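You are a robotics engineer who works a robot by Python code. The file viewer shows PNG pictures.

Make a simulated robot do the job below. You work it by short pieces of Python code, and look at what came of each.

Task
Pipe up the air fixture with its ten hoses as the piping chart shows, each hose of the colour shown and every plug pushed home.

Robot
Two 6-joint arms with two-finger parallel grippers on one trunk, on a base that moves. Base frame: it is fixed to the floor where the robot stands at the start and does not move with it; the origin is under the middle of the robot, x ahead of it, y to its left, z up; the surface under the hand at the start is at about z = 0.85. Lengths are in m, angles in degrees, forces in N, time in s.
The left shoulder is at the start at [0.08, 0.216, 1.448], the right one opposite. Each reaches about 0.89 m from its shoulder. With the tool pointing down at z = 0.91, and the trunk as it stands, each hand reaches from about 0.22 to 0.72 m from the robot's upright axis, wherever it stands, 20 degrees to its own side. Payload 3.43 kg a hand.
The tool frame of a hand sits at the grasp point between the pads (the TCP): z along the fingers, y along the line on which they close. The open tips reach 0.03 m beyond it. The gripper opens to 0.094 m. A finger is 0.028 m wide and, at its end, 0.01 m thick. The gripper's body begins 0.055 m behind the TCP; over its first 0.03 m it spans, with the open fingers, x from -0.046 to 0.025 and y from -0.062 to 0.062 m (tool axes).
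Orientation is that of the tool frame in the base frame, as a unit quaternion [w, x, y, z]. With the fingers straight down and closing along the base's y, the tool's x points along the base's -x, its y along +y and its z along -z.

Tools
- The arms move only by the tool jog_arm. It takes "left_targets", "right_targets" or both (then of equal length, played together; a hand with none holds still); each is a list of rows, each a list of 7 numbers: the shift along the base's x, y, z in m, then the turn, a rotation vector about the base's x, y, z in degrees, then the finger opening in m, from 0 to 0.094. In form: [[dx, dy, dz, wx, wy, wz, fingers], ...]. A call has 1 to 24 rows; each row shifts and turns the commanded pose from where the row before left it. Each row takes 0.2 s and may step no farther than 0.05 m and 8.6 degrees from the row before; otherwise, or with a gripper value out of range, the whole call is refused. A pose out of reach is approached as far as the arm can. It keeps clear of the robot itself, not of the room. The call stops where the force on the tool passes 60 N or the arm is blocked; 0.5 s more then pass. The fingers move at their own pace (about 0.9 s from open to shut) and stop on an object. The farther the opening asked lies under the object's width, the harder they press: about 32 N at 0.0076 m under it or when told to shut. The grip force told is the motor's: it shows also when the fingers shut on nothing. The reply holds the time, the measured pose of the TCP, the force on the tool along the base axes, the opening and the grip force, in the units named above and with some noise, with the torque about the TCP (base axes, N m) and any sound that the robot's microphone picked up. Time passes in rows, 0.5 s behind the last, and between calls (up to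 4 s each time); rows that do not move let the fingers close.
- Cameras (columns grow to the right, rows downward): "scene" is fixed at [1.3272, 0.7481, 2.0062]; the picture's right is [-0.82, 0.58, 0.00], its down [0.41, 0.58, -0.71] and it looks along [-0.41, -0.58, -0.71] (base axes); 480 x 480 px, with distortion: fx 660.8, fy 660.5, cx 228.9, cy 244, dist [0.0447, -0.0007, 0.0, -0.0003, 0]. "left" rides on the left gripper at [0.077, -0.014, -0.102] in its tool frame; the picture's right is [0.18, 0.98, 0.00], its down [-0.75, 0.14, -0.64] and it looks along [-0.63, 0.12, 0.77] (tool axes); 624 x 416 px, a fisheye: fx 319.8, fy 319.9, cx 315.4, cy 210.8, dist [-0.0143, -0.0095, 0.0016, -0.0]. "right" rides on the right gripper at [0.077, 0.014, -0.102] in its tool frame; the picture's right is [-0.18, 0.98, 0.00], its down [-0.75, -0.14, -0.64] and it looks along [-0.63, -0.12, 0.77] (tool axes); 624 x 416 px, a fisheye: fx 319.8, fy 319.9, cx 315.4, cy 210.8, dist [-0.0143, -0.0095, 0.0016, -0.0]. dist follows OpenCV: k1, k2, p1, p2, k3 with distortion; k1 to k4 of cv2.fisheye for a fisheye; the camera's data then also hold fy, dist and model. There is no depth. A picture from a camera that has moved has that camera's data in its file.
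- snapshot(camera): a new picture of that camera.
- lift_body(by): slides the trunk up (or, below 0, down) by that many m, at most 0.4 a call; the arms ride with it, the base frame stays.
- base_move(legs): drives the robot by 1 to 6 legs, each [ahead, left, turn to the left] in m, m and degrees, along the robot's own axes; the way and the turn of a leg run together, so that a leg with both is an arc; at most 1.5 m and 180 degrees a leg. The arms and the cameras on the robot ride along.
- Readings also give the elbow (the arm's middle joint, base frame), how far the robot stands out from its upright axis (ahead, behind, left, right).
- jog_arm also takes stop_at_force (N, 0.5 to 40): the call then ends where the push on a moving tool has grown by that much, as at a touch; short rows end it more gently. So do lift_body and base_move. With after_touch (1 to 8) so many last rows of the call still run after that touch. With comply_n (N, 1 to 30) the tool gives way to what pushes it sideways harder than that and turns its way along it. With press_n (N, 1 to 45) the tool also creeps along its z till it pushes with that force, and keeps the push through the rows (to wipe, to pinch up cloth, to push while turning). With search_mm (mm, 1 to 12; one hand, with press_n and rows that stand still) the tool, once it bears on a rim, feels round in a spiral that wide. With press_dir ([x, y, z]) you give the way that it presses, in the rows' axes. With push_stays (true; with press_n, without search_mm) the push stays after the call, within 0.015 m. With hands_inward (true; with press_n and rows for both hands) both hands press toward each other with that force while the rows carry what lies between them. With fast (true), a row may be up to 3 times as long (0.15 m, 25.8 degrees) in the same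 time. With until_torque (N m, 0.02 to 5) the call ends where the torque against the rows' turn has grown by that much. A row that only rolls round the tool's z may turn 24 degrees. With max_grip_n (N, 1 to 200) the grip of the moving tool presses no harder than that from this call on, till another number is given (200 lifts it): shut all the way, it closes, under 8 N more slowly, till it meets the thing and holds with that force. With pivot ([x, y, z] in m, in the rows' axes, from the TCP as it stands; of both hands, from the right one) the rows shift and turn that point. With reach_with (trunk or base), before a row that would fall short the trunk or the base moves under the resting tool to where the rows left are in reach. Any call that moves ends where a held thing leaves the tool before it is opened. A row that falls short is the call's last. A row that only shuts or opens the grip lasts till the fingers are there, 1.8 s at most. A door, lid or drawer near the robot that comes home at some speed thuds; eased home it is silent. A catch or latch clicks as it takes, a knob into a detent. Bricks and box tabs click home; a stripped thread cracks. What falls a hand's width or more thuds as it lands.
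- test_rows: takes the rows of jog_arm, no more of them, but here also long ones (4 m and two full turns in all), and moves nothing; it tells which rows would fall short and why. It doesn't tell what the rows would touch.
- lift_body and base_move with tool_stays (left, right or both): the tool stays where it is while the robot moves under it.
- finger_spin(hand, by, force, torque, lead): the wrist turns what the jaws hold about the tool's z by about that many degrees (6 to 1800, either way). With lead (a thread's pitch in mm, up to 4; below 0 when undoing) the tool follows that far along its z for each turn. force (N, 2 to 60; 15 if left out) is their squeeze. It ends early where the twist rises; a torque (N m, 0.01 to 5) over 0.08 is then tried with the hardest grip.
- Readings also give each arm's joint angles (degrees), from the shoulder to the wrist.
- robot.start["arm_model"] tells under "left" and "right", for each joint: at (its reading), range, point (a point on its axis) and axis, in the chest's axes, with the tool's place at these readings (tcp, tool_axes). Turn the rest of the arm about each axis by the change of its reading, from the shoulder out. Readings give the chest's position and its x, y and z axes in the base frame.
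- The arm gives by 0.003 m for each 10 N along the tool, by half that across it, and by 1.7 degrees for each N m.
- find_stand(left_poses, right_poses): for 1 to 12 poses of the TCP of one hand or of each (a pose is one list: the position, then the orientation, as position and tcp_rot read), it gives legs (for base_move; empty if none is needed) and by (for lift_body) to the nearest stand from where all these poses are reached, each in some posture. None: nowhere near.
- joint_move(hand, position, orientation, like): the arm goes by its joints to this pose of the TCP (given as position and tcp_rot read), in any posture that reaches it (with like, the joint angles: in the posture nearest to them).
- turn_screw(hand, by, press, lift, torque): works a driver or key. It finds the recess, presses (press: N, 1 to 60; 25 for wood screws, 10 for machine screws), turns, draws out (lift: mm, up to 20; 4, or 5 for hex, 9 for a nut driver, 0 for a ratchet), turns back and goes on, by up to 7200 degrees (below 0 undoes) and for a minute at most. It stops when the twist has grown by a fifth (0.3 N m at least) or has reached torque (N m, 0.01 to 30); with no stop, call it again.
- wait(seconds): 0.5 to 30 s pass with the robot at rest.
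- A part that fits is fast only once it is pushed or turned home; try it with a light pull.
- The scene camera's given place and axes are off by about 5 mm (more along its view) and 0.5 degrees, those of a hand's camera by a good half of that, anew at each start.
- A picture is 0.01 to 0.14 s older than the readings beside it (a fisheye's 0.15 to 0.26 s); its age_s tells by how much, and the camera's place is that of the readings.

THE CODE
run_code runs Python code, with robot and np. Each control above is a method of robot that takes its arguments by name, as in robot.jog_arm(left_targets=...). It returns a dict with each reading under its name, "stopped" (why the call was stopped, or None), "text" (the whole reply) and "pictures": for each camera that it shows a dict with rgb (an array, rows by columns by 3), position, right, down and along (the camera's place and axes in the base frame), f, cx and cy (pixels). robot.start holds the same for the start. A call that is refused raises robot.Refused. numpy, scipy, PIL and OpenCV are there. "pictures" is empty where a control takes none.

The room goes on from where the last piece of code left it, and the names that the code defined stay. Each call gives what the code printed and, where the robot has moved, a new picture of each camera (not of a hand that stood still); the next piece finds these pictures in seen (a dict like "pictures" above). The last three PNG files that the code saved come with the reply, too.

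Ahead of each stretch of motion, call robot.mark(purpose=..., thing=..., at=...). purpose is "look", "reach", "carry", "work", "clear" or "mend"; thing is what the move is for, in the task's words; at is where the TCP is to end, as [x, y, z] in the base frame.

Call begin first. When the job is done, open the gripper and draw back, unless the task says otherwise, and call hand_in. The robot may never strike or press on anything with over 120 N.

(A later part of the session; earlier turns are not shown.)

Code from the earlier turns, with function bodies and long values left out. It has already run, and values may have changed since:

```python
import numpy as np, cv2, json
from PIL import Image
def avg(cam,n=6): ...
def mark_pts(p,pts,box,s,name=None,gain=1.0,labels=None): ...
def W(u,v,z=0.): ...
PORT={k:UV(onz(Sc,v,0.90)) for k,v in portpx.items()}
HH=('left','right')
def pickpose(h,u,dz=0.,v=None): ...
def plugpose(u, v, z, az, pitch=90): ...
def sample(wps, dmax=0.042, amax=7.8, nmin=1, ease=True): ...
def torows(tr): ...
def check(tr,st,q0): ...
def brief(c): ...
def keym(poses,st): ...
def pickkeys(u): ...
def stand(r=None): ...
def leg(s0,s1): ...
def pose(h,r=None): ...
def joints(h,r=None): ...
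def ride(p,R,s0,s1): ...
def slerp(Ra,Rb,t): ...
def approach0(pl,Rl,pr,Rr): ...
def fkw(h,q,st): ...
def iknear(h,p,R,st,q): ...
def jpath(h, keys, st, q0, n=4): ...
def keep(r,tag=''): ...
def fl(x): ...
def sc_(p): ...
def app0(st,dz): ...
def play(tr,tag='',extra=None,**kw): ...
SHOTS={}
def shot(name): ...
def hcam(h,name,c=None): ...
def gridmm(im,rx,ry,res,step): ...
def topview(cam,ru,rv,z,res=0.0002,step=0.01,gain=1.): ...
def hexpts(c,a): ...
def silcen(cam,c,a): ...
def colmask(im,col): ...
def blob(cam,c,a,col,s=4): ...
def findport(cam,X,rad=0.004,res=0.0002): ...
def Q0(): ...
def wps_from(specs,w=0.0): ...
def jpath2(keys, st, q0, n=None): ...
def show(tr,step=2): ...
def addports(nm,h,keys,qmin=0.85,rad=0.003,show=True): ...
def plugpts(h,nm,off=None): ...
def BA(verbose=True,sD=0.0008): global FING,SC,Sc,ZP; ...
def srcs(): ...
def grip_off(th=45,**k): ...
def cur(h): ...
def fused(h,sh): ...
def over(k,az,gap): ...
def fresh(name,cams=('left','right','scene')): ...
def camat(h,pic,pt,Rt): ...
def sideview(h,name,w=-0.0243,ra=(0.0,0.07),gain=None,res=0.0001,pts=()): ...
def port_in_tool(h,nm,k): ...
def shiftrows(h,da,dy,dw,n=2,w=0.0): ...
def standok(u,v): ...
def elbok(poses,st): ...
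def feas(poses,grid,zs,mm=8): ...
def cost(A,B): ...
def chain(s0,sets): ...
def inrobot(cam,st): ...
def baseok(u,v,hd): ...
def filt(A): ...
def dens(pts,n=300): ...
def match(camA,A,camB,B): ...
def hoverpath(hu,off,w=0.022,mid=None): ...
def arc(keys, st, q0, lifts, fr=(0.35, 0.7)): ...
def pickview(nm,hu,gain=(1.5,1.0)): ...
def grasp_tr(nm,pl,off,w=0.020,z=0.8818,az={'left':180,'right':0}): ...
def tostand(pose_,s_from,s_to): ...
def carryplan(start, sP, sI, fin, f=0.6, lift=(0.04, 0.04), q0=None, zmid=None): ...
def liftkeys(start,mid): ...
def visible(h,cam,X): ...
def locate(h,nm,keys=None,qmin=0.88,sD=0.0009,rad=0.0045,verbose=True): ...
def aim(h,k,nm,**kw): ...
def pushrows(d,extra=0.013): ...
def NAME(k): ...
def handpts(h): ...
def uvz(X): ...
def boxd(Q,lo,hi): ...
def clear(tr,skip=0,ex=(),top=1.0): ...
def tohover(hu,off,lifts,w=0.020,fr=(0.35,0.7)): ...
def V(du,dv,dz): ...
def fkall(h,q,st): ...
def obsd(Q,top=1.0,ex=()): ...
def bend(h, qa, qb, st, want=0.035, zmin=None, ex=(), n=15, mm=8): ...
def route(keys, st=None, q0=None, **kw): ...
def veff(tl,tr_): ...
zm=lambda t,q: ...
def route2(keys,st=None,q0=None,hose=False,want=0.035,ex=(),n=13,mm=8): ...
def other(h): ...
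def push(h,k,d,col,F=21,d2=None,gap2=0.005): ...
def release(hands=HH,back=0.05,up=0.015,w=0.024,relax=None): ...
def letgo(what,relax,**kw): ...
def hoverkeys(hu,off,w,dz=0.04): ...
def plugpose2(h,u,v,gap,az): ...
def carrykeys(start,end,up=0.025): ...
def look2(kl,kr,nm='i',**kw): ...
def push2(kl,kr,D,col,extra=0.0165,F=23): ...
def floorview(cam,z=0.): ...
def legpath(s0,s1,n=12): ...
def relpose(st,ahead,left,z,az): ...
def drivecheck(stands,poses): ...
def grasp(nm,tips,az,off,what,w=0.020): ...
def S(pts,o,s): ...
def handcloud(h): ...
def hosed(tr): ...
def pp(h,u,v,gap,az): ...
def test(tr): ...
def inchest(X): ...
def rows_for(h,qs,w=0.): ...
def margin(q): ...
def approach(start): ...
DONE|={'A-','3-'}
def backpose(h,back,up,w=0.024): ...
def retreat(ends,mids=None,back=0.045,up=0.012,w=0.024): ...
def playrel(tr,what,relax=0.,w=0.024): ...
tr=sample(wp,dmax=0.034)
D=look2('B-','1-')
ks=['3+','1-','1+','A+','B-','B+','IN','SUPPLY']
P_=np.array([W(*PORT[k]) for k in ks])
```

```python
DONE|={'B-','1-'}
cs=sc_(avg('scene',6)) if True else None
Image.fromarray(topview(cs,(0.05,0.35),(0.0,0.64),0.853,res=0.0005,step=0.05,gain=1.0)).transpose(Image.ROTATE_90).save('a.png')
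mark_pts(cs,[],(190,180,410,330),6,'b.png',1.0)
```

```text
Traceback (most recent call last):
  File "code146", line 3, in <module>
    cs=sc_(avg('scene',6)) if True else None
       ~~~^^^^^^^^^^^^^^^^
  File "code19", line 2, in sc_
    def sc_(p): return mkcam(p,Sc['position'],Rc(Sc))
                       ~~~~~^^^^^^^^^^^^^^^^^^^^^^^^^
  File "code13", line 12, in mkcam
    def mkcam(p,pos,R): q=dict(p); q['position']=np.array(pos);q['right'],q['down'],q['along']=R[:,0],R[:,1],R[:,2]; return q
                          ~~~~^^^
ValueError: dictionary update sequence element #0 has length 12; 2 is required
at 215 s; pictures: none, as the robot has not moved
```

```python
def scavg(n=6):
    ps=[robot.snapshot(camera='scene')['pictures']['scene'] for _ in range(n)];p=dict(ps[0]);p['rgb']=np.mean([q['rgb'] for q in ps],0).astype(np.uint8);return sc_(p)
cs=scavg()
im=topview(cs,(0.05,0.35),(0.0,0.64),0.855,res=0.0005,step=0.025,gain=1.0);Image.fromarray(im).save('a.png')
_=mark_pts(cs,[],(190,180,410,330),6,'b.png',1.0)
```

```text
at 215 s; pictures: a.png, b.png
```

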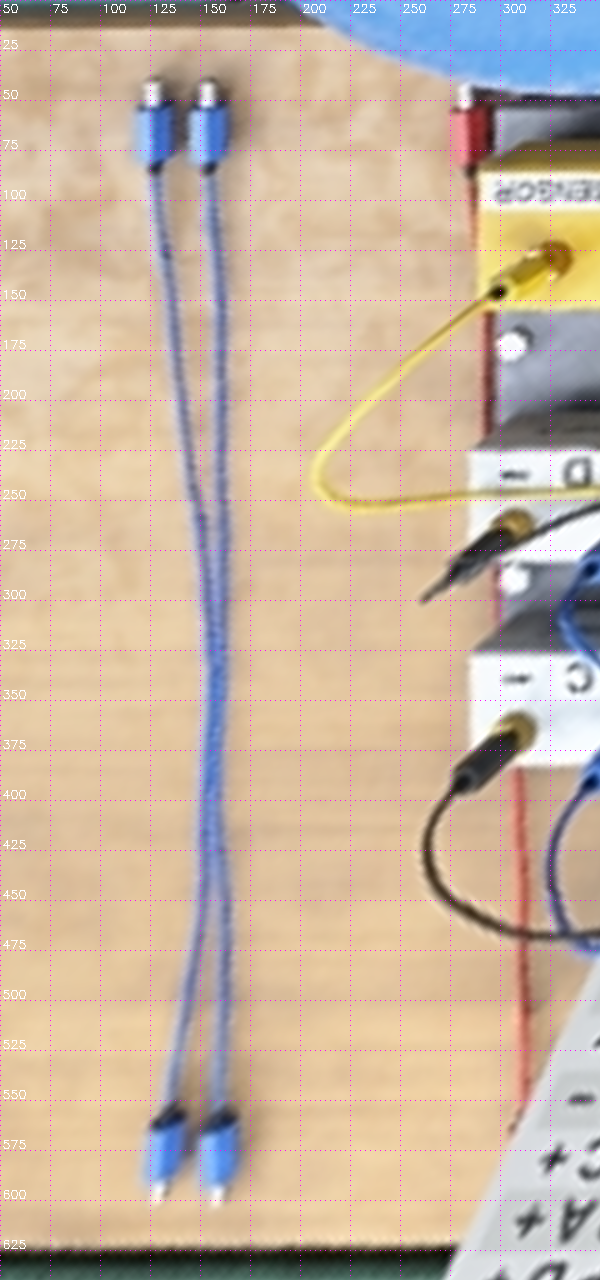

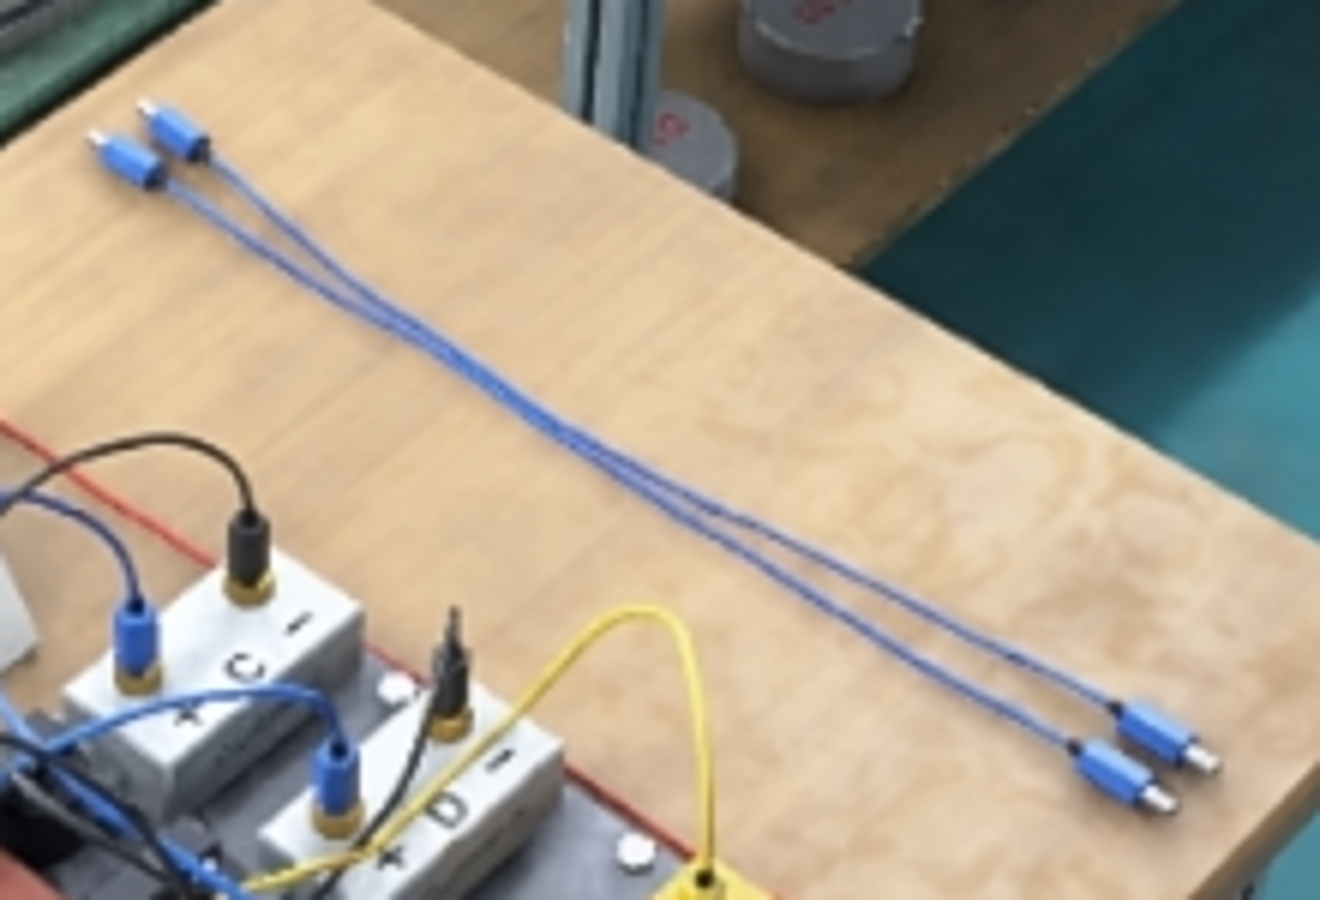

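```python
st=stand()
TR_={'left':relpose(st,0.49,0.22,1.08,-48),'right':relpose(st,0.41,-0.03,1.07,0)}
mid={'left':plugpose(0.805,0.265,1.01,-50),'right':plugpose(0.64,0.08,1.01,-12)}
tr=retreat(TR_,mid);c=check(tr,st,Q0());print(brief(c));show(tr,1);hosed(tr);print(np.round(c['Q']['right'][:,:3]).tolist());test(tr)
sP=(-0.35,0.21,85,st[3]);VIA=(-0.315,-0.29,45,st[3]);print(keym(pickkeys(0.158),sP))
drivecheck([st,VIA,sP],TR_)
```

```text
{'m': np.float64(2.08), 'mm': {'left': np.float64(19.0), 'right': np.float64(2.0)}, 'jump': np.float64(10.8), 'gap': np.float64(0.17), 'elb': np.float64(1.14), 'sing': np.float64(53.39), 'qe': {'left': array([ 24.,  -2., 118.,  42., -96., -59.]), 'right': array([-49., -16., 128., -33., -81.,  45.])}}
0 [0.731 0.334 0.925] [0.63  0.142 0.926] span 0.217
1 [0.739 0.327 0.943] [0.635 0.13  0.944] span 0.223
2 [0.755 0.313 0.968] [0.64  0.112 0.969] span 0.232
3 [0.777 0.296 0.987] [0.642 0.096 0.988] span 0.241
4 [0.798 0.275 1.003] [0.641 0.083 1.004] span 0.248
5 [0.812 0.251 1.019] [0.638 0.078 1.018] span 0.246
6 [0.824 0.226 1.034] [0.633 0.074 1.032] span 0.244
7 [0.834 0.199 1.049] [0.626 0.07  1.045] span 0.246
8 [0.844 0.17  1.062] [0.617 0.066 1.056] span 0.250
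9 [0.853 0.139 1.075] [0.606 0.063 1.066] span 0.258
10 [0.856 0.125 1.08 ] [0.602 0.062 1.07 ] span 0.263
left {'2+': (0.124, 0), '4+': (0.223, 0), '4-': (0.204, 0), '2-': (0.167, 0), '3-': (0.023, 0)}
right {'2+': (0.024, 0), '4+': (0.107, 0), '4-': (0.126, 0), '2-': (0.03, 0), '3-': (0.077, 0)}
[[-47.0, 3.0, 83.0], [-49.0, 2.0, 87.0], [-52.0, 1.0, 93.0], [-54.0, -1.0, 100.0], [-55.0, -3.0, 105.0], [-55.0, -5.0, 110.0], [-54.0, -7.0, 114.0], [-53.0, -10.0, 119.0], [-52.0, -12.0, 123.0], [-50.0, -14.0, 127.0], [-49.0, -16.0, 128.0]]
every row is in reach
13.72306770786858
base: table leg 0.417 red leg 0.451 ok True
left min clearance 0.077 [[0.86, 0.13], [0.63, -0.01], [0.38, -0.09], [0.19, -0.1], [0.17, -0.05], [0.16, -0.0], [0.16, 0.03]]
right min clearance 0.050 [[0.6, 0.06], [0.37, -0.01], [0.13, -0.01], [-0.05, 0.02], [-0.03, 0.12], [0.01, 0.21], [0.06, 0.28]]
at 215 s; pictures: scene
```

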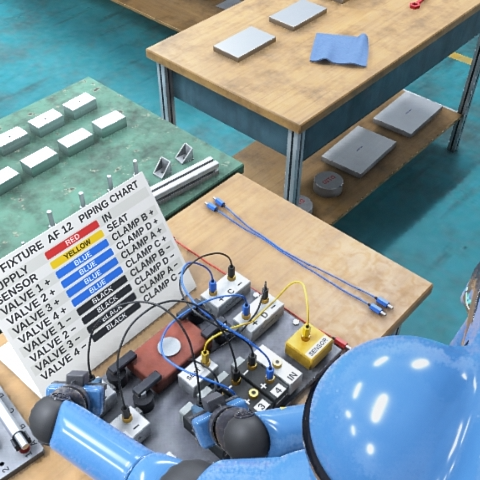

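```python
VIA=(-0.305,-0.265,38,st[3]);drivecheck([st,VIA,sP],TR_)
r=playrel(tr,'black hose (V1- to B-)')
fresh('f3')
ks=['3+','1+','A+','B+','IN','SUPPLY'];P_=np.array([W(*PORT[k]) for k in ks])
mark_pts(hcam('left','f3'),P_,(0,0,500,260),3,'a.png',1.3,ks)
mark_pts(hcam('right','f3'),P_,(30,0,530,260),3,'b.png',1.3,ks)
if not r['stopped'] and 'out of reach' not in r['text']:
    s0=stand()
    robot.mark(purpose='reach',thing='blue hose (V3+ to A+)',at=fl(pickpose('left',0.155)[0]))
    r=keep(robot.base_move(legs=[leg(s0,VIA),leg(VIA,sP)]),'drive')
    SC3=scavg(4);_=mark_pts(SC3,P_,(40,200,360,480),4,'c.png',1.1,ks)
```

```text
base: table leg 0.406 red leg 0.480 ok True
left min clearance 0.054 [[0.86, 0.13], [0.62, 0.03], [0.36, -0.02], [0.17, -0.01], [0.16, 0.0], [0.16, 0.02], [0.16, 0.03]]
right min clearance 0.050 [[0.6, 0.06], [0.36, 0.02], [0.11, 0.03], [-0.08, 0.08], [-0.05, 0.16], [0.0, 0.23], [0.06, 0.28]]
release t=218.3 stopped=None
  left uvz=[0.8752 0.111  1.0908] F=[0.1, -0.6, -0.7] w=0.0235 g=0.0 q=[ 24.  -3. 118.  42. -96. -60.]
  right uvz=[0.5982 0.0392 1.083 ] F=[-0.2, 1.0, 0.4] w=0.0235 g=0.1 q=[-49. -16. 129. -32. -82.  44.]
  stand=[ 0.6051 -0.3462  3.6803  1.5006]
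  left joints allow a turn about the tool's z of: [110.0, -230.0]
  right joints allow a turn about the tool's z of: [120.0, -210.0]
  stops so far: 1
drive t=227.5 stopped=None
  left uvz=[0.1399 0.0157 1.0917] F=[-0.2, 0.5, 0.2] w=0.0235 g=0.1 q=[ 24.  -3. 118.  42. -96. -60.]
  right uvz=[0.0312 0.278  1.0835] F=[-0.2, 0.1, -0.4] w=0.0235 g=0.1 q=[-49. -16. 129. -32. -82.  44.]
  stand=[-0.3482  0.2201 85.8545  1.5005]
  stops so far: 1
at 228 s; pictures: scene, right, left, a.png, b.png, c.png
```

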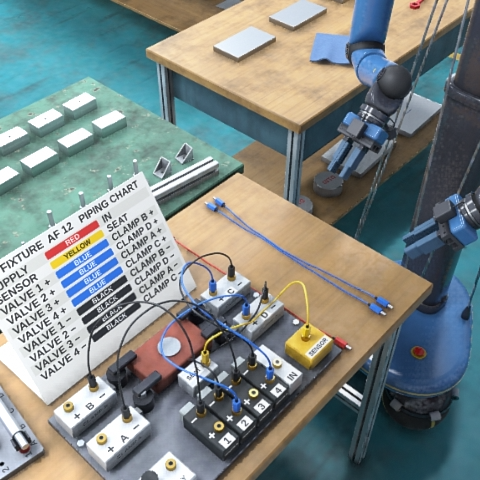

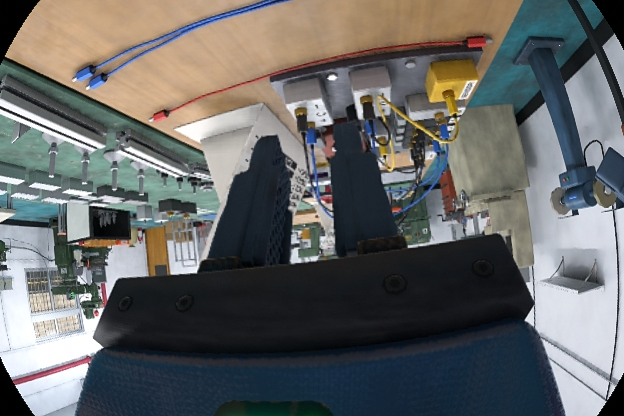

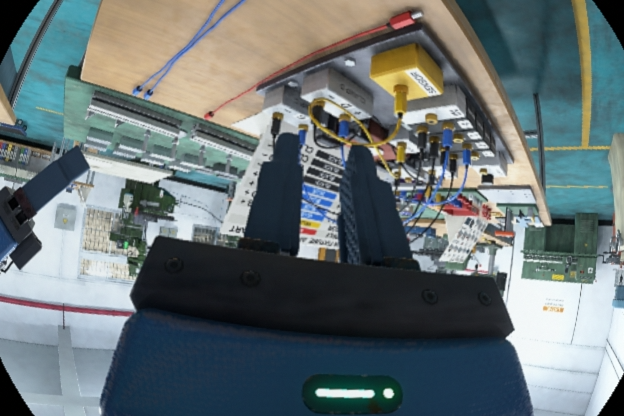

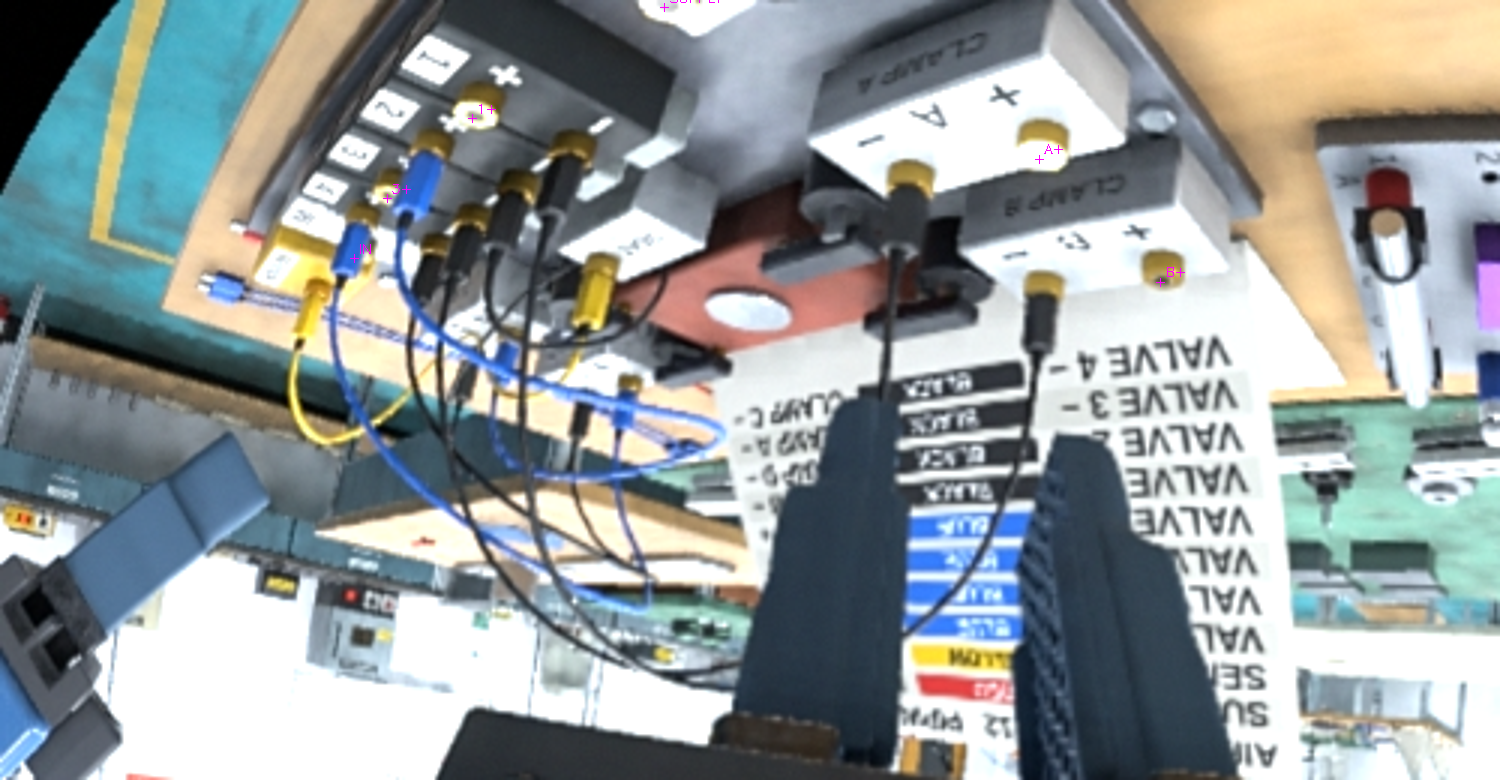

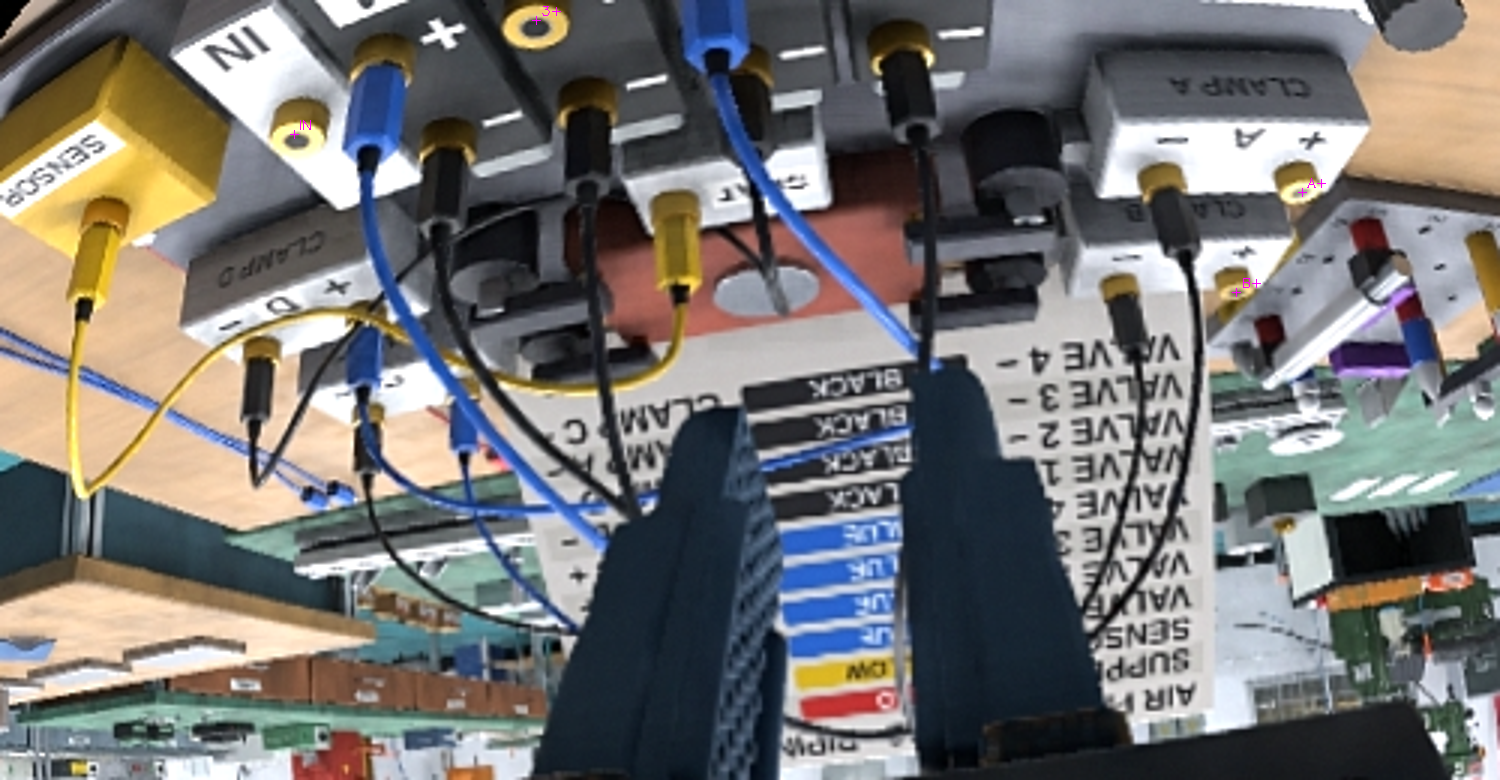

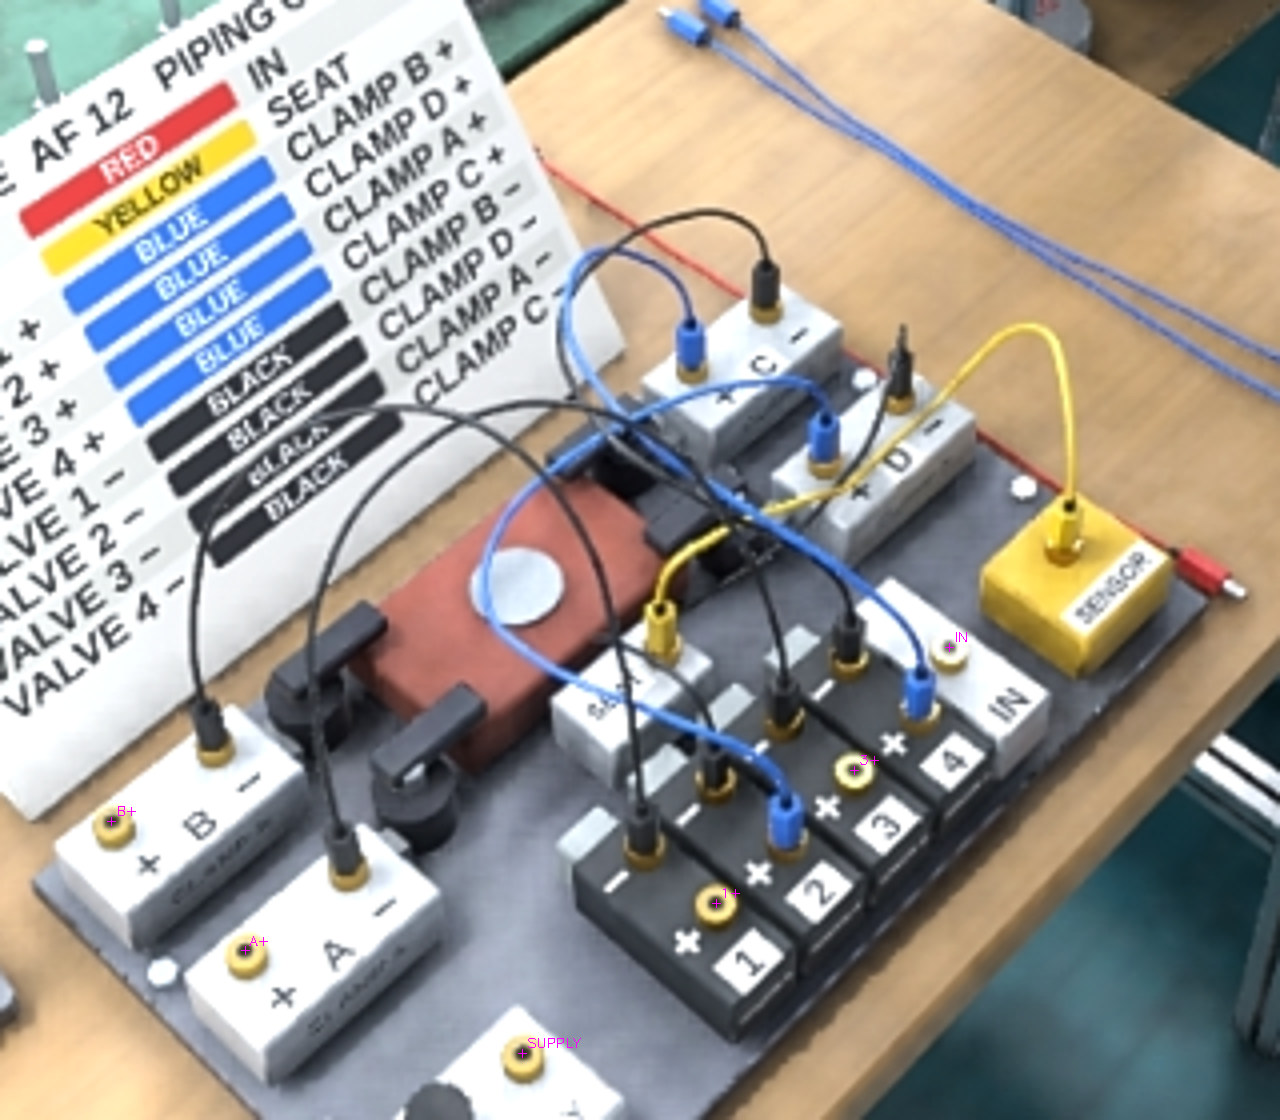

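```python
keep(robot.wait(seconds=0.5),'rest')
tr,c=route2(hoverkeys({'left':0.1545,'right':0.160},0.0017,0.020));t=test(tr)
if c['m']>4 and c['gap']>0.15 and 'every row is in reach' in t['text']:
    robot.mark(purpose='reach',thing='blue hose (V3+ to A+)',at=fl(tr['left'][0][-1]))
    r=play(tr,'hover')
```

```text
rest t=228.0 stopped=None
  left uvz=[0.1406 0.0135 1.091 ] F=[-0.7, -0.5, -0.1] w=0.0235 g=0.2 q=[ 24.  -3. 118.  42. -96. -60.]
  right uvz=[0.0304 0.2783 1.0822] F=[-0.9, 0.3, -0.4] w=0.0235 g=0.1 q=[-49. -16. 129. -32. -82.  44.]
  stand=[-0.3475  0.2178 85.8601  1.5015]
  left_mean force: [-0.32, -0.15, 0.22]
  right_mean force: [-0.26, -0.1, 0.28]
  stops so far: 1
20 {'m': np.float64(8.07), 'mm': {'left': np.float64(8.0), 'right': np.float64(9.0)}, 'jump': np.float64(7.09), 'gap': np.float64(0.19), 'elb': np.float64(1.14), 'sing': np.float64(81.46), 'qe': {'left': array([-24.,  21.,  56., -39., -99., -60.]), 'right': array([ -7.,  17.,  61., -45., -84., -79.])}}
0 [0.156 0.033 1.076] [0.054 0.28  1.066] span 0.267
3 [0.158 0.042 1.043] [0.077 0.322 1.041] span 0.292
6 [0.16  0.049 1.007] [0.097 0.372 1.011] span 0.329
9 [0.159 0.054 0.974] [0.114 0.422 0.981] span 0.370
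12 [0.157 0.058 0.946] [0.13  0.47  0.954] span 0.413
15 [0.156 0.062 0.922] [0.147 0.519 0.927] span 0.457
18 [0.156 0.067 0.9  ] [0.161 0.567 0.901] span 0.500
19 [0.156 0.068 0.897] [0.162 0.573 0.897] span 0.506
{'left': {'table': 0.025, 'fix': 0.109, 'chart': 0.307, 'plug': ('SENSOR', 0.132)}, 'right': {'table': 0.025, 'fix': 0.159, 'chart': 0.173, 'plug': ('C-', 0.155)}}
every row is in reach
hover t=232.3 stopped=None
  left uvz=[0.1568 0.0827 0.9213] F=[-0.2, 0.4, 0.7] w=0.0195 g=0.1 q=[-24.  21.  56. -39. -99. -60.]
  right uvz=[0.1628 0.5557 0.9225] F=[-0.4, 0.3, 0.0] w=0.0196 g=0.0 q=[ -8.  17.  61. -45. -85. -80.]
  stand=[-0.3475  0.2178 85.8601  1.5015]
  left joints allow a turn about the tool's z of: [110.0, -230.0]
  right joints allow a turn about the tool's z of: [250.0, -90.0]
  stops so far: 1
at 232 s; pictures: scene, right, left
```

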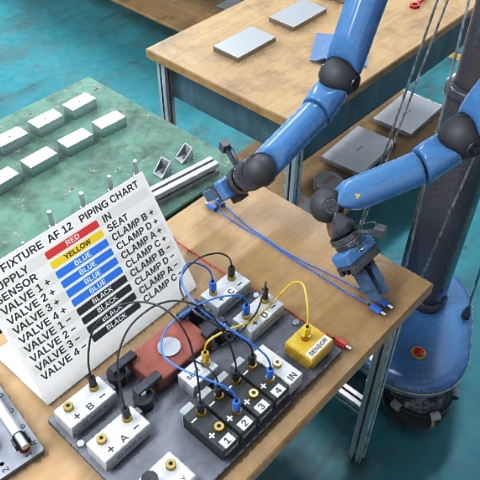

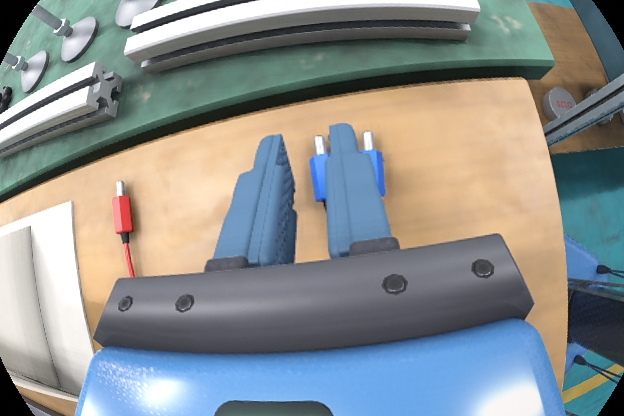

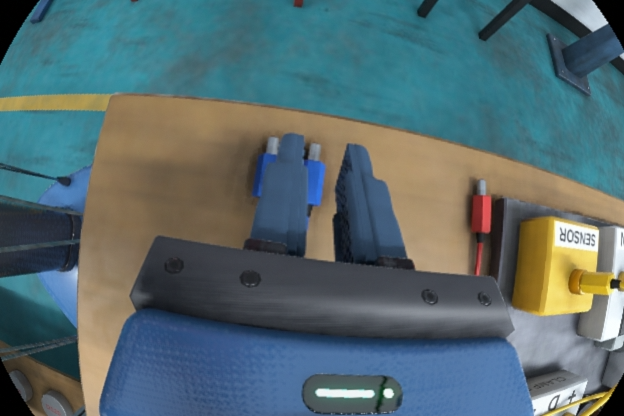

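```python
fresh('h8');pickview('h8',0.155)
```

```text
left tcp [0.1563 0.0823 0.9209]
right tcp [0.1623 0.556  0.9226]
at 232 s; pictures: a.png
```

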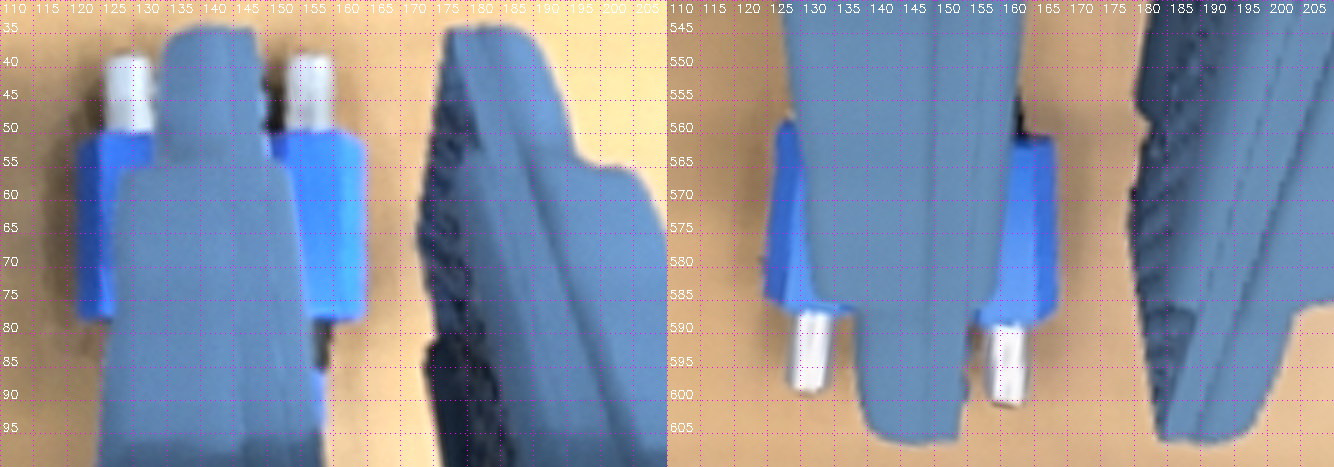

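```python
r=grasp('h8',{'left':(0.1565,0.0382),'right':(0.161,0.601)},{'left':180,'right':0},0.0017,'blue hose')
```

```text
grasp t=234.5 stopped=None
  left uvz=[0.1572 0.0823 0.8817] F=[0.7, 0.5, 0.3] w=0.0145 g=31.7 q=[-24.  26.  40. -39. -91. -54.]
  right uvz=[0.163  0.559  0.8809] F=[0.1, 0.3, 0.2] w=0.0145 g=31.7 q=[ -7.  21.  47. -47. -77. -72.]
  stand=[-0.3475  0.2176 85.8601  1.5015]
  left_mean force: [-0.15, -0.07, 0.16]
  right_mean force: [0.26, -0.23, -0.05]
  left joints allow a turn about the tool's z of: [110.0, -220.0]
  right joints allow a turn about the tool's z of: [240.0, -100.0]
  stops so far: 1
{'left': np.float64(-0.02450000000000004), 'right': np.float64(-0.024100000000000028)}
at 235 s; pictures: scene, right, left, b.png
```

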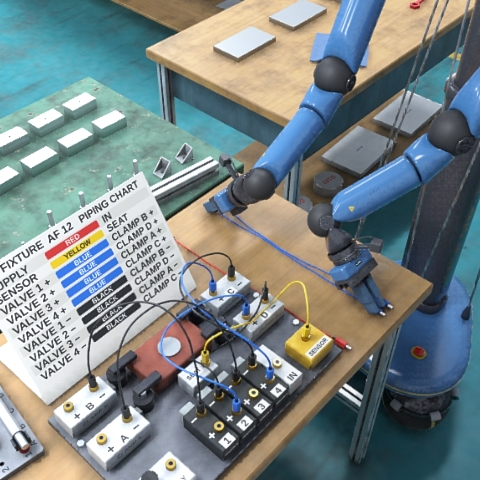

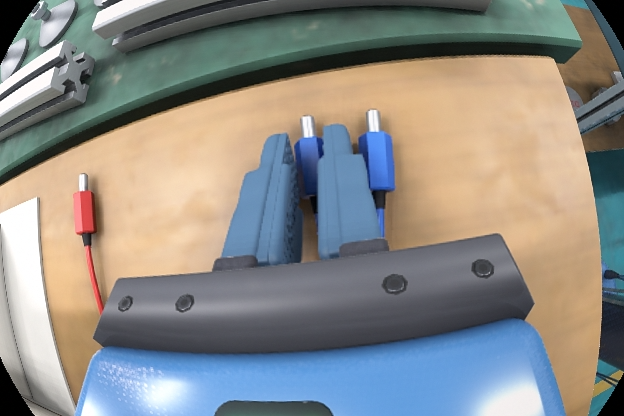

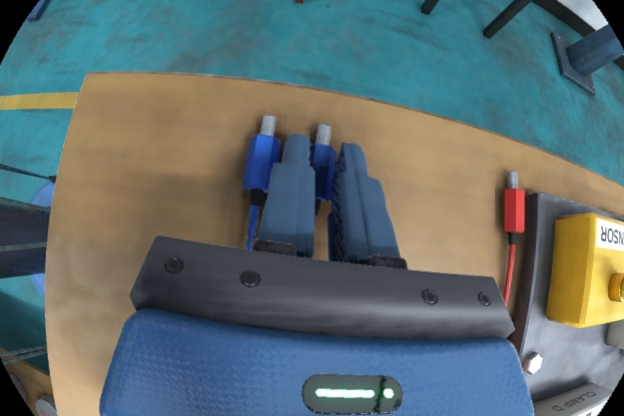

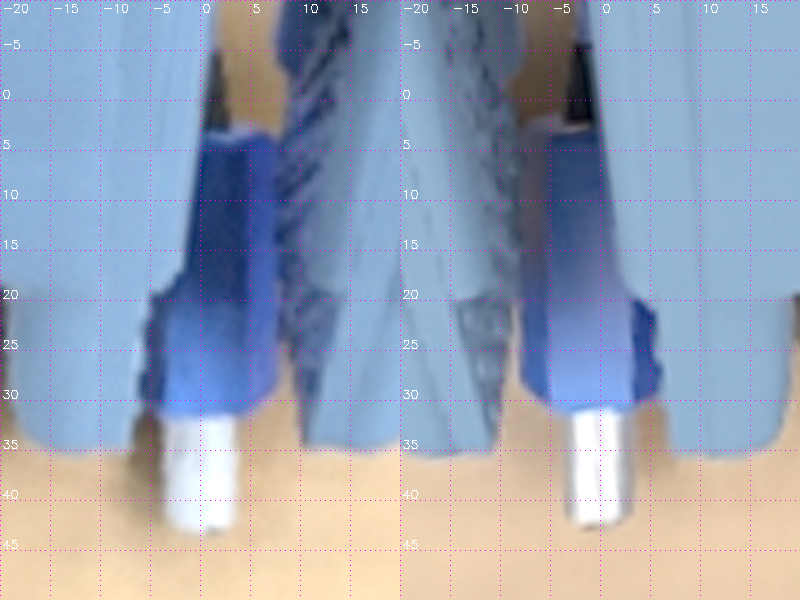

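```python
TIP={'left':(0.0432,0.0001),'right':(0.0427,-0.0005)}
st=stand()
for s in[(0.48,-0.34,10),(0.50,-0.34,10),(0.50,-0.35,8),(0.52,-0.34,5),(0.46,-0.35,12)]:
    s=s+(1.5,);print(s,[[round(keym([(h,plugpose2(h,*PORT[k][:2],g,a)) for g in(-0.02,0.014,0.06)],s)) for a in azs] for h,k,azs in(('left','A+',(-30,-35,-45)),('right','3+',(0,3,6)))])
CPR={'left':(0.51,0.22,1.10,-42),'right':(0.41,-0.04,1.08,0)}
CP={h:relpose(st,*CPR[h]) for h in HH}
tr,c=route2(carrykeys({h:cur(h) for h in HH},CP,0.022),hose=True);t=test(tr)
sF=(0.495,-0.35,9,st[3]);VIA=(-0.31,-0.275,42,st[3])
drivecheck([st,VIA,sF],CP)
```

```text
(0.48, -0.34, 10, 1.5) [[43, 40, 34], [8, 9, 10]]
(0.5, -0.34, 10, 1.5) [[44, 41, 35], [10, 11, 13]]
(0.5, -0.35, 8, 1.5) [[44, 41, 35], [11, 12, 13]]
(0.52, -0.34, 5, 1.5) [[44, 41, 34], [10, 11, 12]]
(0.46, -0.35, 12, 1.5) [[44, 41, 33], [9, 10, 11]]
hose bottom [[0.16, 0.837], [0.16, 0.83], [0.159, 0.85], [0.155, 0.883], [0.147, 0.924], [0.135, 0.967], [0.118, 1.008]]
20 {'m': np.float64(9.54), 'mm': {'left': np.float64(10.0), 'right': np.float64(10.0)}, 'jump': np.float64(9.17), 'gap': np.float64(0.18), 'elb': np.float64(1.14), 'sing': np.float64(77.01), 'qe': {'left': array([ 21.,  -1., 120.,  39., -94., -51.]), 'right': array([-47., -16., 131., -32., -82.,  43.])}}
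0 [0.157 0.067 0.857] [0.163 0.574 0.857] span 0.508
3 [0.162 0.068 0.899] [0.159 0.538 0.902] span 0.470
6 [0.172 0.064 0.931] [0.146 0.492 0.935] span 0.429
9 [0.18  0.058 0.965] [0.131 0.444 0.968] span 0.389
12 [0.184 0.053 1.004] [0.114 0.394 1.004] span 0.349
15 [0.183 0.046 1.048] [0.092 0.343 1.04 ] span 0.311
18 [0.178 0.037 1.094] [0.063 0.294 1.075] span 0.282
19 [0.177 0.035 1.1  ] [0.059 0.287 1.08 ] span 0.279
{'left': {'table': 0.027, 'fix': 0.098, 'chart': 0.326, 'plug': ('SENSOR', 0.116)}, 'right': {'table': 0.025, 'fix': 0.154, 'chart': 0.177, 'plug': ('C-', 0.159)}}
every row is in reach
base: table leg 0.411 red leg 0.479 ok True
left min clearance 0.040 [[0.18, 0.04], [0.18, 0.01], [0.18, -0.02], [0.19, -0.04], [0.42, -0.02], [0.64, 0.04], [0.79, 0.12]]
right min clearance 0.049 [[0.06, 0.29], [-0.01, 0.22], [-0.05, 0.13], [-0.07, 0.06], [0.15, 0.02], [0.36, 0.03], [0.52, 0.06]]
at 235 s; pictures: scene
```

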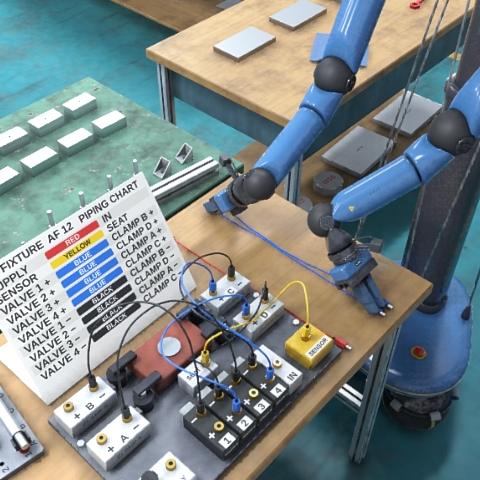

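```python
robot.mark(purpose='carry',thing='blue hose (V3+ to A+)',at=fl(tr['left'][0][-1]))
r=play(tr,'lift');fresh('l8')
Image.fromarray(SHOTS['l8']['pics']['scene']['rgb']).save('a.png')
if not r['stopped'] and 'out of reach' not in r['text']:
    robot.mark(purpose='carry',thing='blue hose (V3+ to A+)',at=fl(ride(*pose('left'),stand(),sF)[0]))
    r=keep(robot.base_move(legs=[leg(stand(),VIA),leg(VIA,sF)]),'drive')
```

```text
lift t=239.4 stopped=None
  left uvz=[0.1596 0.0165 1.1163] F=[-0.1, 0.3, -1.4] w=0.0145 g=31.6 q=[ 21.  -1. 120.  39. -94. -52.]
  right uvz=[0.0342 0.2847 1.0957] F=[-0.4, -0.4, -0.2] w=0.0145 g=31.9 q=[-48. -16. 131. -32. -82.  43.]
  stand=[-0.3475  0.2175 85.8601  1.5015]
  left joints allow a turn about the tool's z of: [120.0, -220.0]
  right joints allow a turn about the tool's z of: [130.0, -210.0]
  stops so far: 1
drive t=247.8 stopped=None
  left uvz=[0.8032 0.1059 1.1167] F=[-0.5, -0.1, 0.4] w=0.0145 g=32.3 q=[ 21.  -1. 120.  39. -94. -52.]
  right uvz=[0.5144 0.0419 1.0954] F=[0.8, -0.6, -0.7] w=0.0145 g=31.8 q=[-48. -16. 131. -32. -82.  43.]
  stand=[ 0.4949 -0.3453  8.6682  1.5003]
  stops so far: 1
at 248 s; pictures: scene, right, left, a.png
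```

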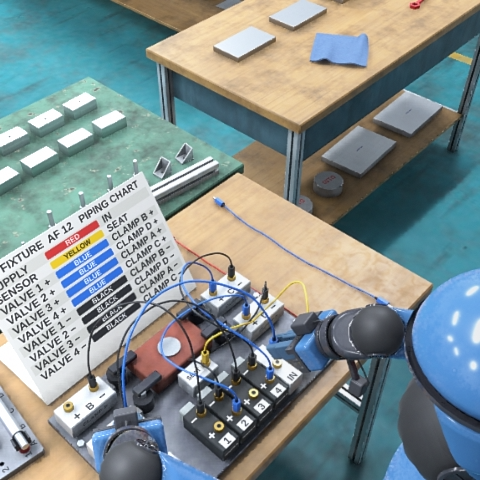

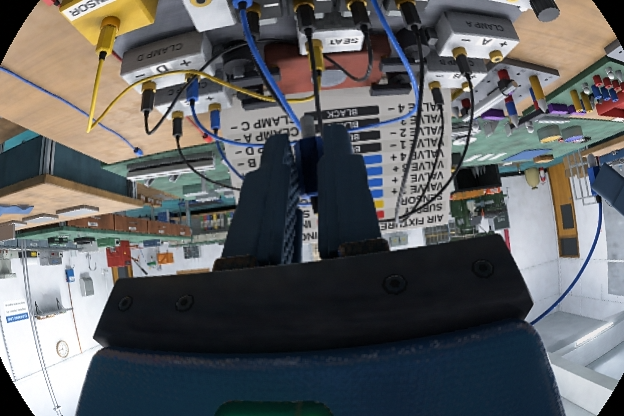

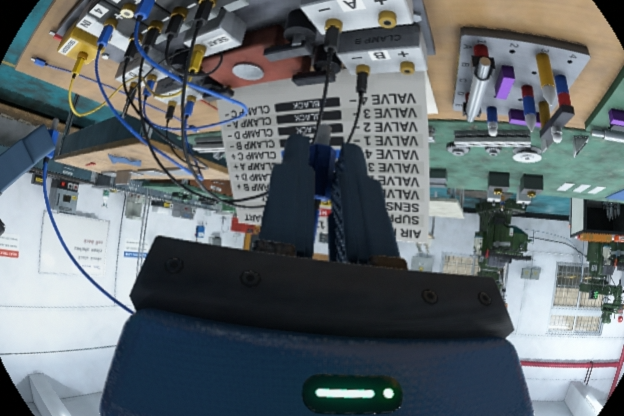

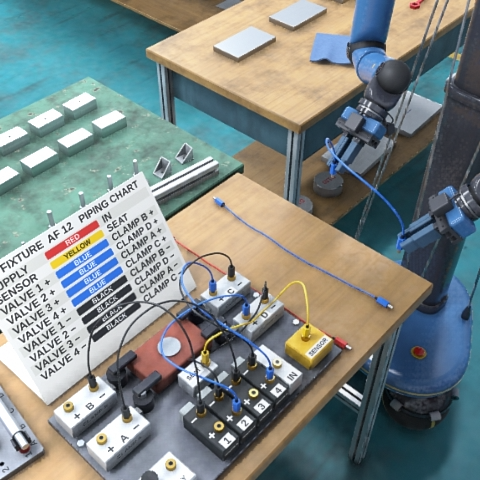

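```python
keep(robot.wait(seconds=0.5),'rest')
ka,kb=PORT['A+'],PORT['3+']
wp={'left':[cur('left')+(0.,),pp('left',0.797,0.18,0.095,-34),pp('left',0.795,0.22,0.04,-35),pp('left',ka[0],ka[1],0.014,-35)],
    'right':[cur('right')+(0.,),pp('right',0.527,0.07,0.085,6),pp('right',0.532,0.085,0.037,3),pp('right',kb[0],kb[1],0.014,2)]}
tr=sample(wp,dmax=0.034);c=check(tr,stand(),Q0());print(brief(c));show(tr,1);hosed(tr);print(clear(tr));print(np.round(c['Q']['right'][:,0]));t=test(tr)
if c['m']>2 and c['gap']>0.15 and 'every row is in reach' in t['text']:
    robot.mark(purpose='carry',thing='blue hose (V3+ to A+)',at=fl(tr['left'][0][-1]))
    r=play(tr,'hover')
```

```text
rest t=248.6 stopped=None
  left uvz=[0.8044 0.1053 1.1152] F=[0.4, -0.2, 0.4] w=0.0145 g=32.1 q=[ 21.  -1. 120.  39. -94. -52.]
  right uvz=[0.5171 0.0409 1.0945] F=[0.3, 0.4, 0.0] w=0.0145 g=32.1 q=[-48. -16. 131. -32. -82.  43.]
  stand=[ 0.4967 -0.3451  8.6756  1.5007]
  left_mean force: [-0.42, 0.26, 0.03]
  right_mean force: [0.11, 0.31, -0.41]
  stops so far: 1
{'m': np.float64(8.06), 'mm': {'left': np.float64(24.0), 'right': np.float64(8.0)}, 'jump': np.float64(7.78), 'gap': np.float64(0.27), 'elb': np.float64(1.14), 'sing': np.float64(66.6), 'qe': {'left': array([ 14.,  12.,  78.,  40., -67., -66.]), 'right': array([-46., -12., 104., -38., -67.,  60.])}}
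0 [0.791 0.126 1.1  ] [0.521 0.065 1.079] span 0.278
1 [0.793 0.138 1.086] [0.522 0.065 1.068] span 0.281
2 [0.796 0.157 1.063] [0.524 0.067 1.048] span 0.286
3 [0.797 0.177 1.039] [0.527 0.07  1.028] span 0.291
4 [0.797 0.195 1.015] [0.53  0.074 1.007] span 0.294
5 [0.796 0.213 0.99 ] [0.532 0.082 0.986] span 0.295
6 [0.793 0.229 0.965] [0.533 0.092 0.963] span 0.294
7 [0.791 0.235 0.954] [0.533 0.097 0.954] span 0.292
left {'2+': (0.147, 4), '4+': (0.249, 3), '4-': (0.243, 5), '2-': (0.192, 7), '3-': (0.041, 7)}
right {'2+': (0.03, 7), '4+': (0.029, 7), '4-': (0.051, 7), '2-': (0.05, 7), '3-': (0.04, 7)}
{'left': {'table': np.float64(0.073), 'fix': np.float64(0.023), 'chart': np.float64(0.187), 'plug': ('A-', np.float64(0.03))}, 'right': {'table': np.float64(0.073), 'fix': np.float64(0.023), 'chart': np.float64(0.321), 'plug': ('2+', np.float64(0.017))}}
[-48. -48. -49. -49. -49. -48. -47. -46.]
every row is in reach
hover t=250.5 stopped=None
  left uvz=[0.8029 0.215  0.9693] F=[0.3, 0.4, -0.4] w=0.0145 g=31.9 q=[ 14.  12.  78.  40. -67. -66.]
  right uvz=[0.5318 0.0739 0.9717] F=[0.0, -0.7, 1.2] w=0.0145 g=31.5 q=[-46. -12. 104. -38. -66.  60.]
  stand=[ 0.4965 -0.3454  8.6756  1.5007]
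  left joints allow a turn about the tool's z of: [100.0, -230.0]
  right joints allow a turn about the tool's z of: [110.0, -230.0]
  stops so far: 1
at 251 s; pictures: scene, right, left
```

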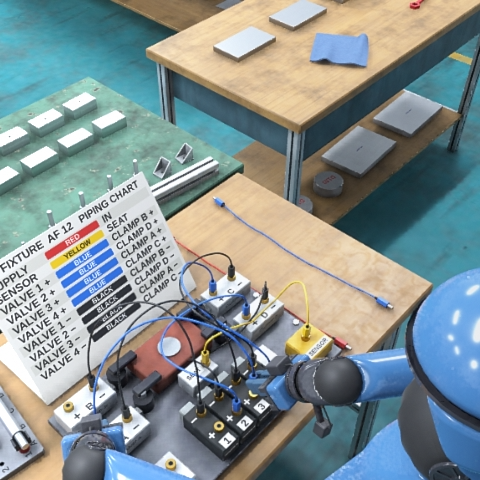

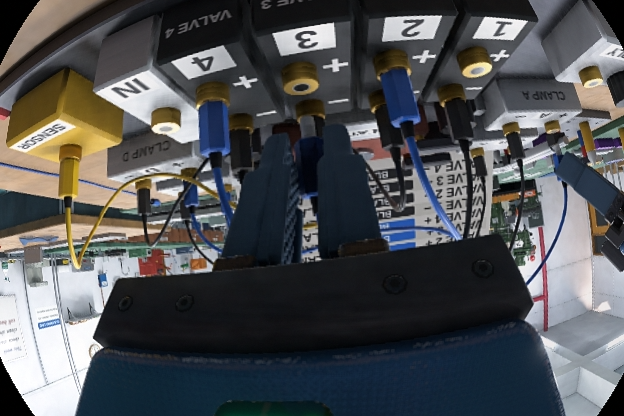

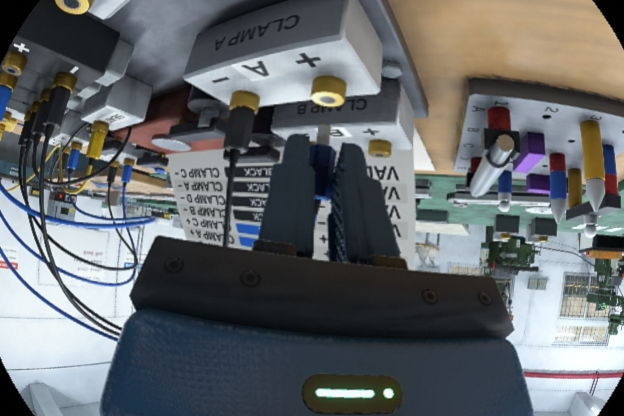

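```python
D=look2('A+','3+')
```

```text
left ports [('B+', 0.91), ('A+', 0.97), ('1+', 0.9)] res [ 0.3 -0.  -0.1  0.1 -0.  -0. ] d mm [ 1.6 -0.   1.1 -0.  -0.2  0.3]
   left A+ tip->port (u,v,z) mm [ -0.4  -0.1 -14.4] port a,y,w [ 57.6  -0.3 -24.7] tilt [0.2 0.3]
right ports [('IN', 0.96), ('3+', 0.94), ('1+', 0.96), ('SUPPLY', 0.96)] res [-0.2 -0.   0.1 -0.1  0.1 -0.1 -0.3  0.2] d mm [ 0.2  1.  -0.7  0.2 -0.5 -1.3]
   right 3+ tip->port (u,v,z) mm [ -0.4   0.1 -15.8] port a,y,w [ 58.5  -1.  -24.2] tilt [0.2 0.2]
at 251 s; pictures: a.png
```

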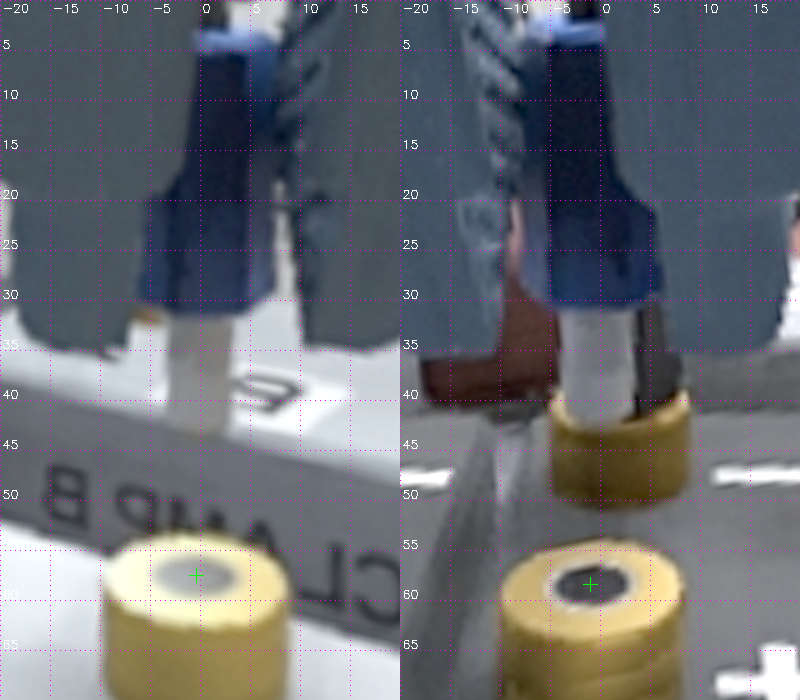

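```python
r=push2('A+','3+',D,'blue')
```

```text
push t=254.0 stopped=stopped in row 13 (right hand): the force on the tool changed by as much as was asked; the commanded pose now lies on the row's line, as far along as the tool got
  left uvz=[0.805  0.2141 0.9418] F=[-2.6, 1.3, 3.6] w=0.0145 g=32.2 q=[ 14.  13.  71.  43. -63. -71.]
  right uvz=[0.5322 0.0716 0.9408] F=[-0.1, -0.8, 4.0] w=0.0145 g=31.3 q=[-46. -11.  98. -40. -62.  65.]
  stand=[ 0.4954 -0.3478  8.6756  1.4993]
  left joints allow a turn about the tool's z of: [100.0, -240.0]
  right joints allow a turn about the tool's z of: [100.0, -230.0]
  heard: snap, snap
  stops so far: 1
  stopped in row 13 (right hand): the force on the tool changed by as much as was asked; the commanded pose now lies on the row's line, as far along as the tool got
  home z [0.9417, 0.9411999999999999] torque [[-0.09, 0.14, -0.04], [-0.06, -0.03, -0.01]]
at 254 s; pictures: scene, right, left, a.png
```

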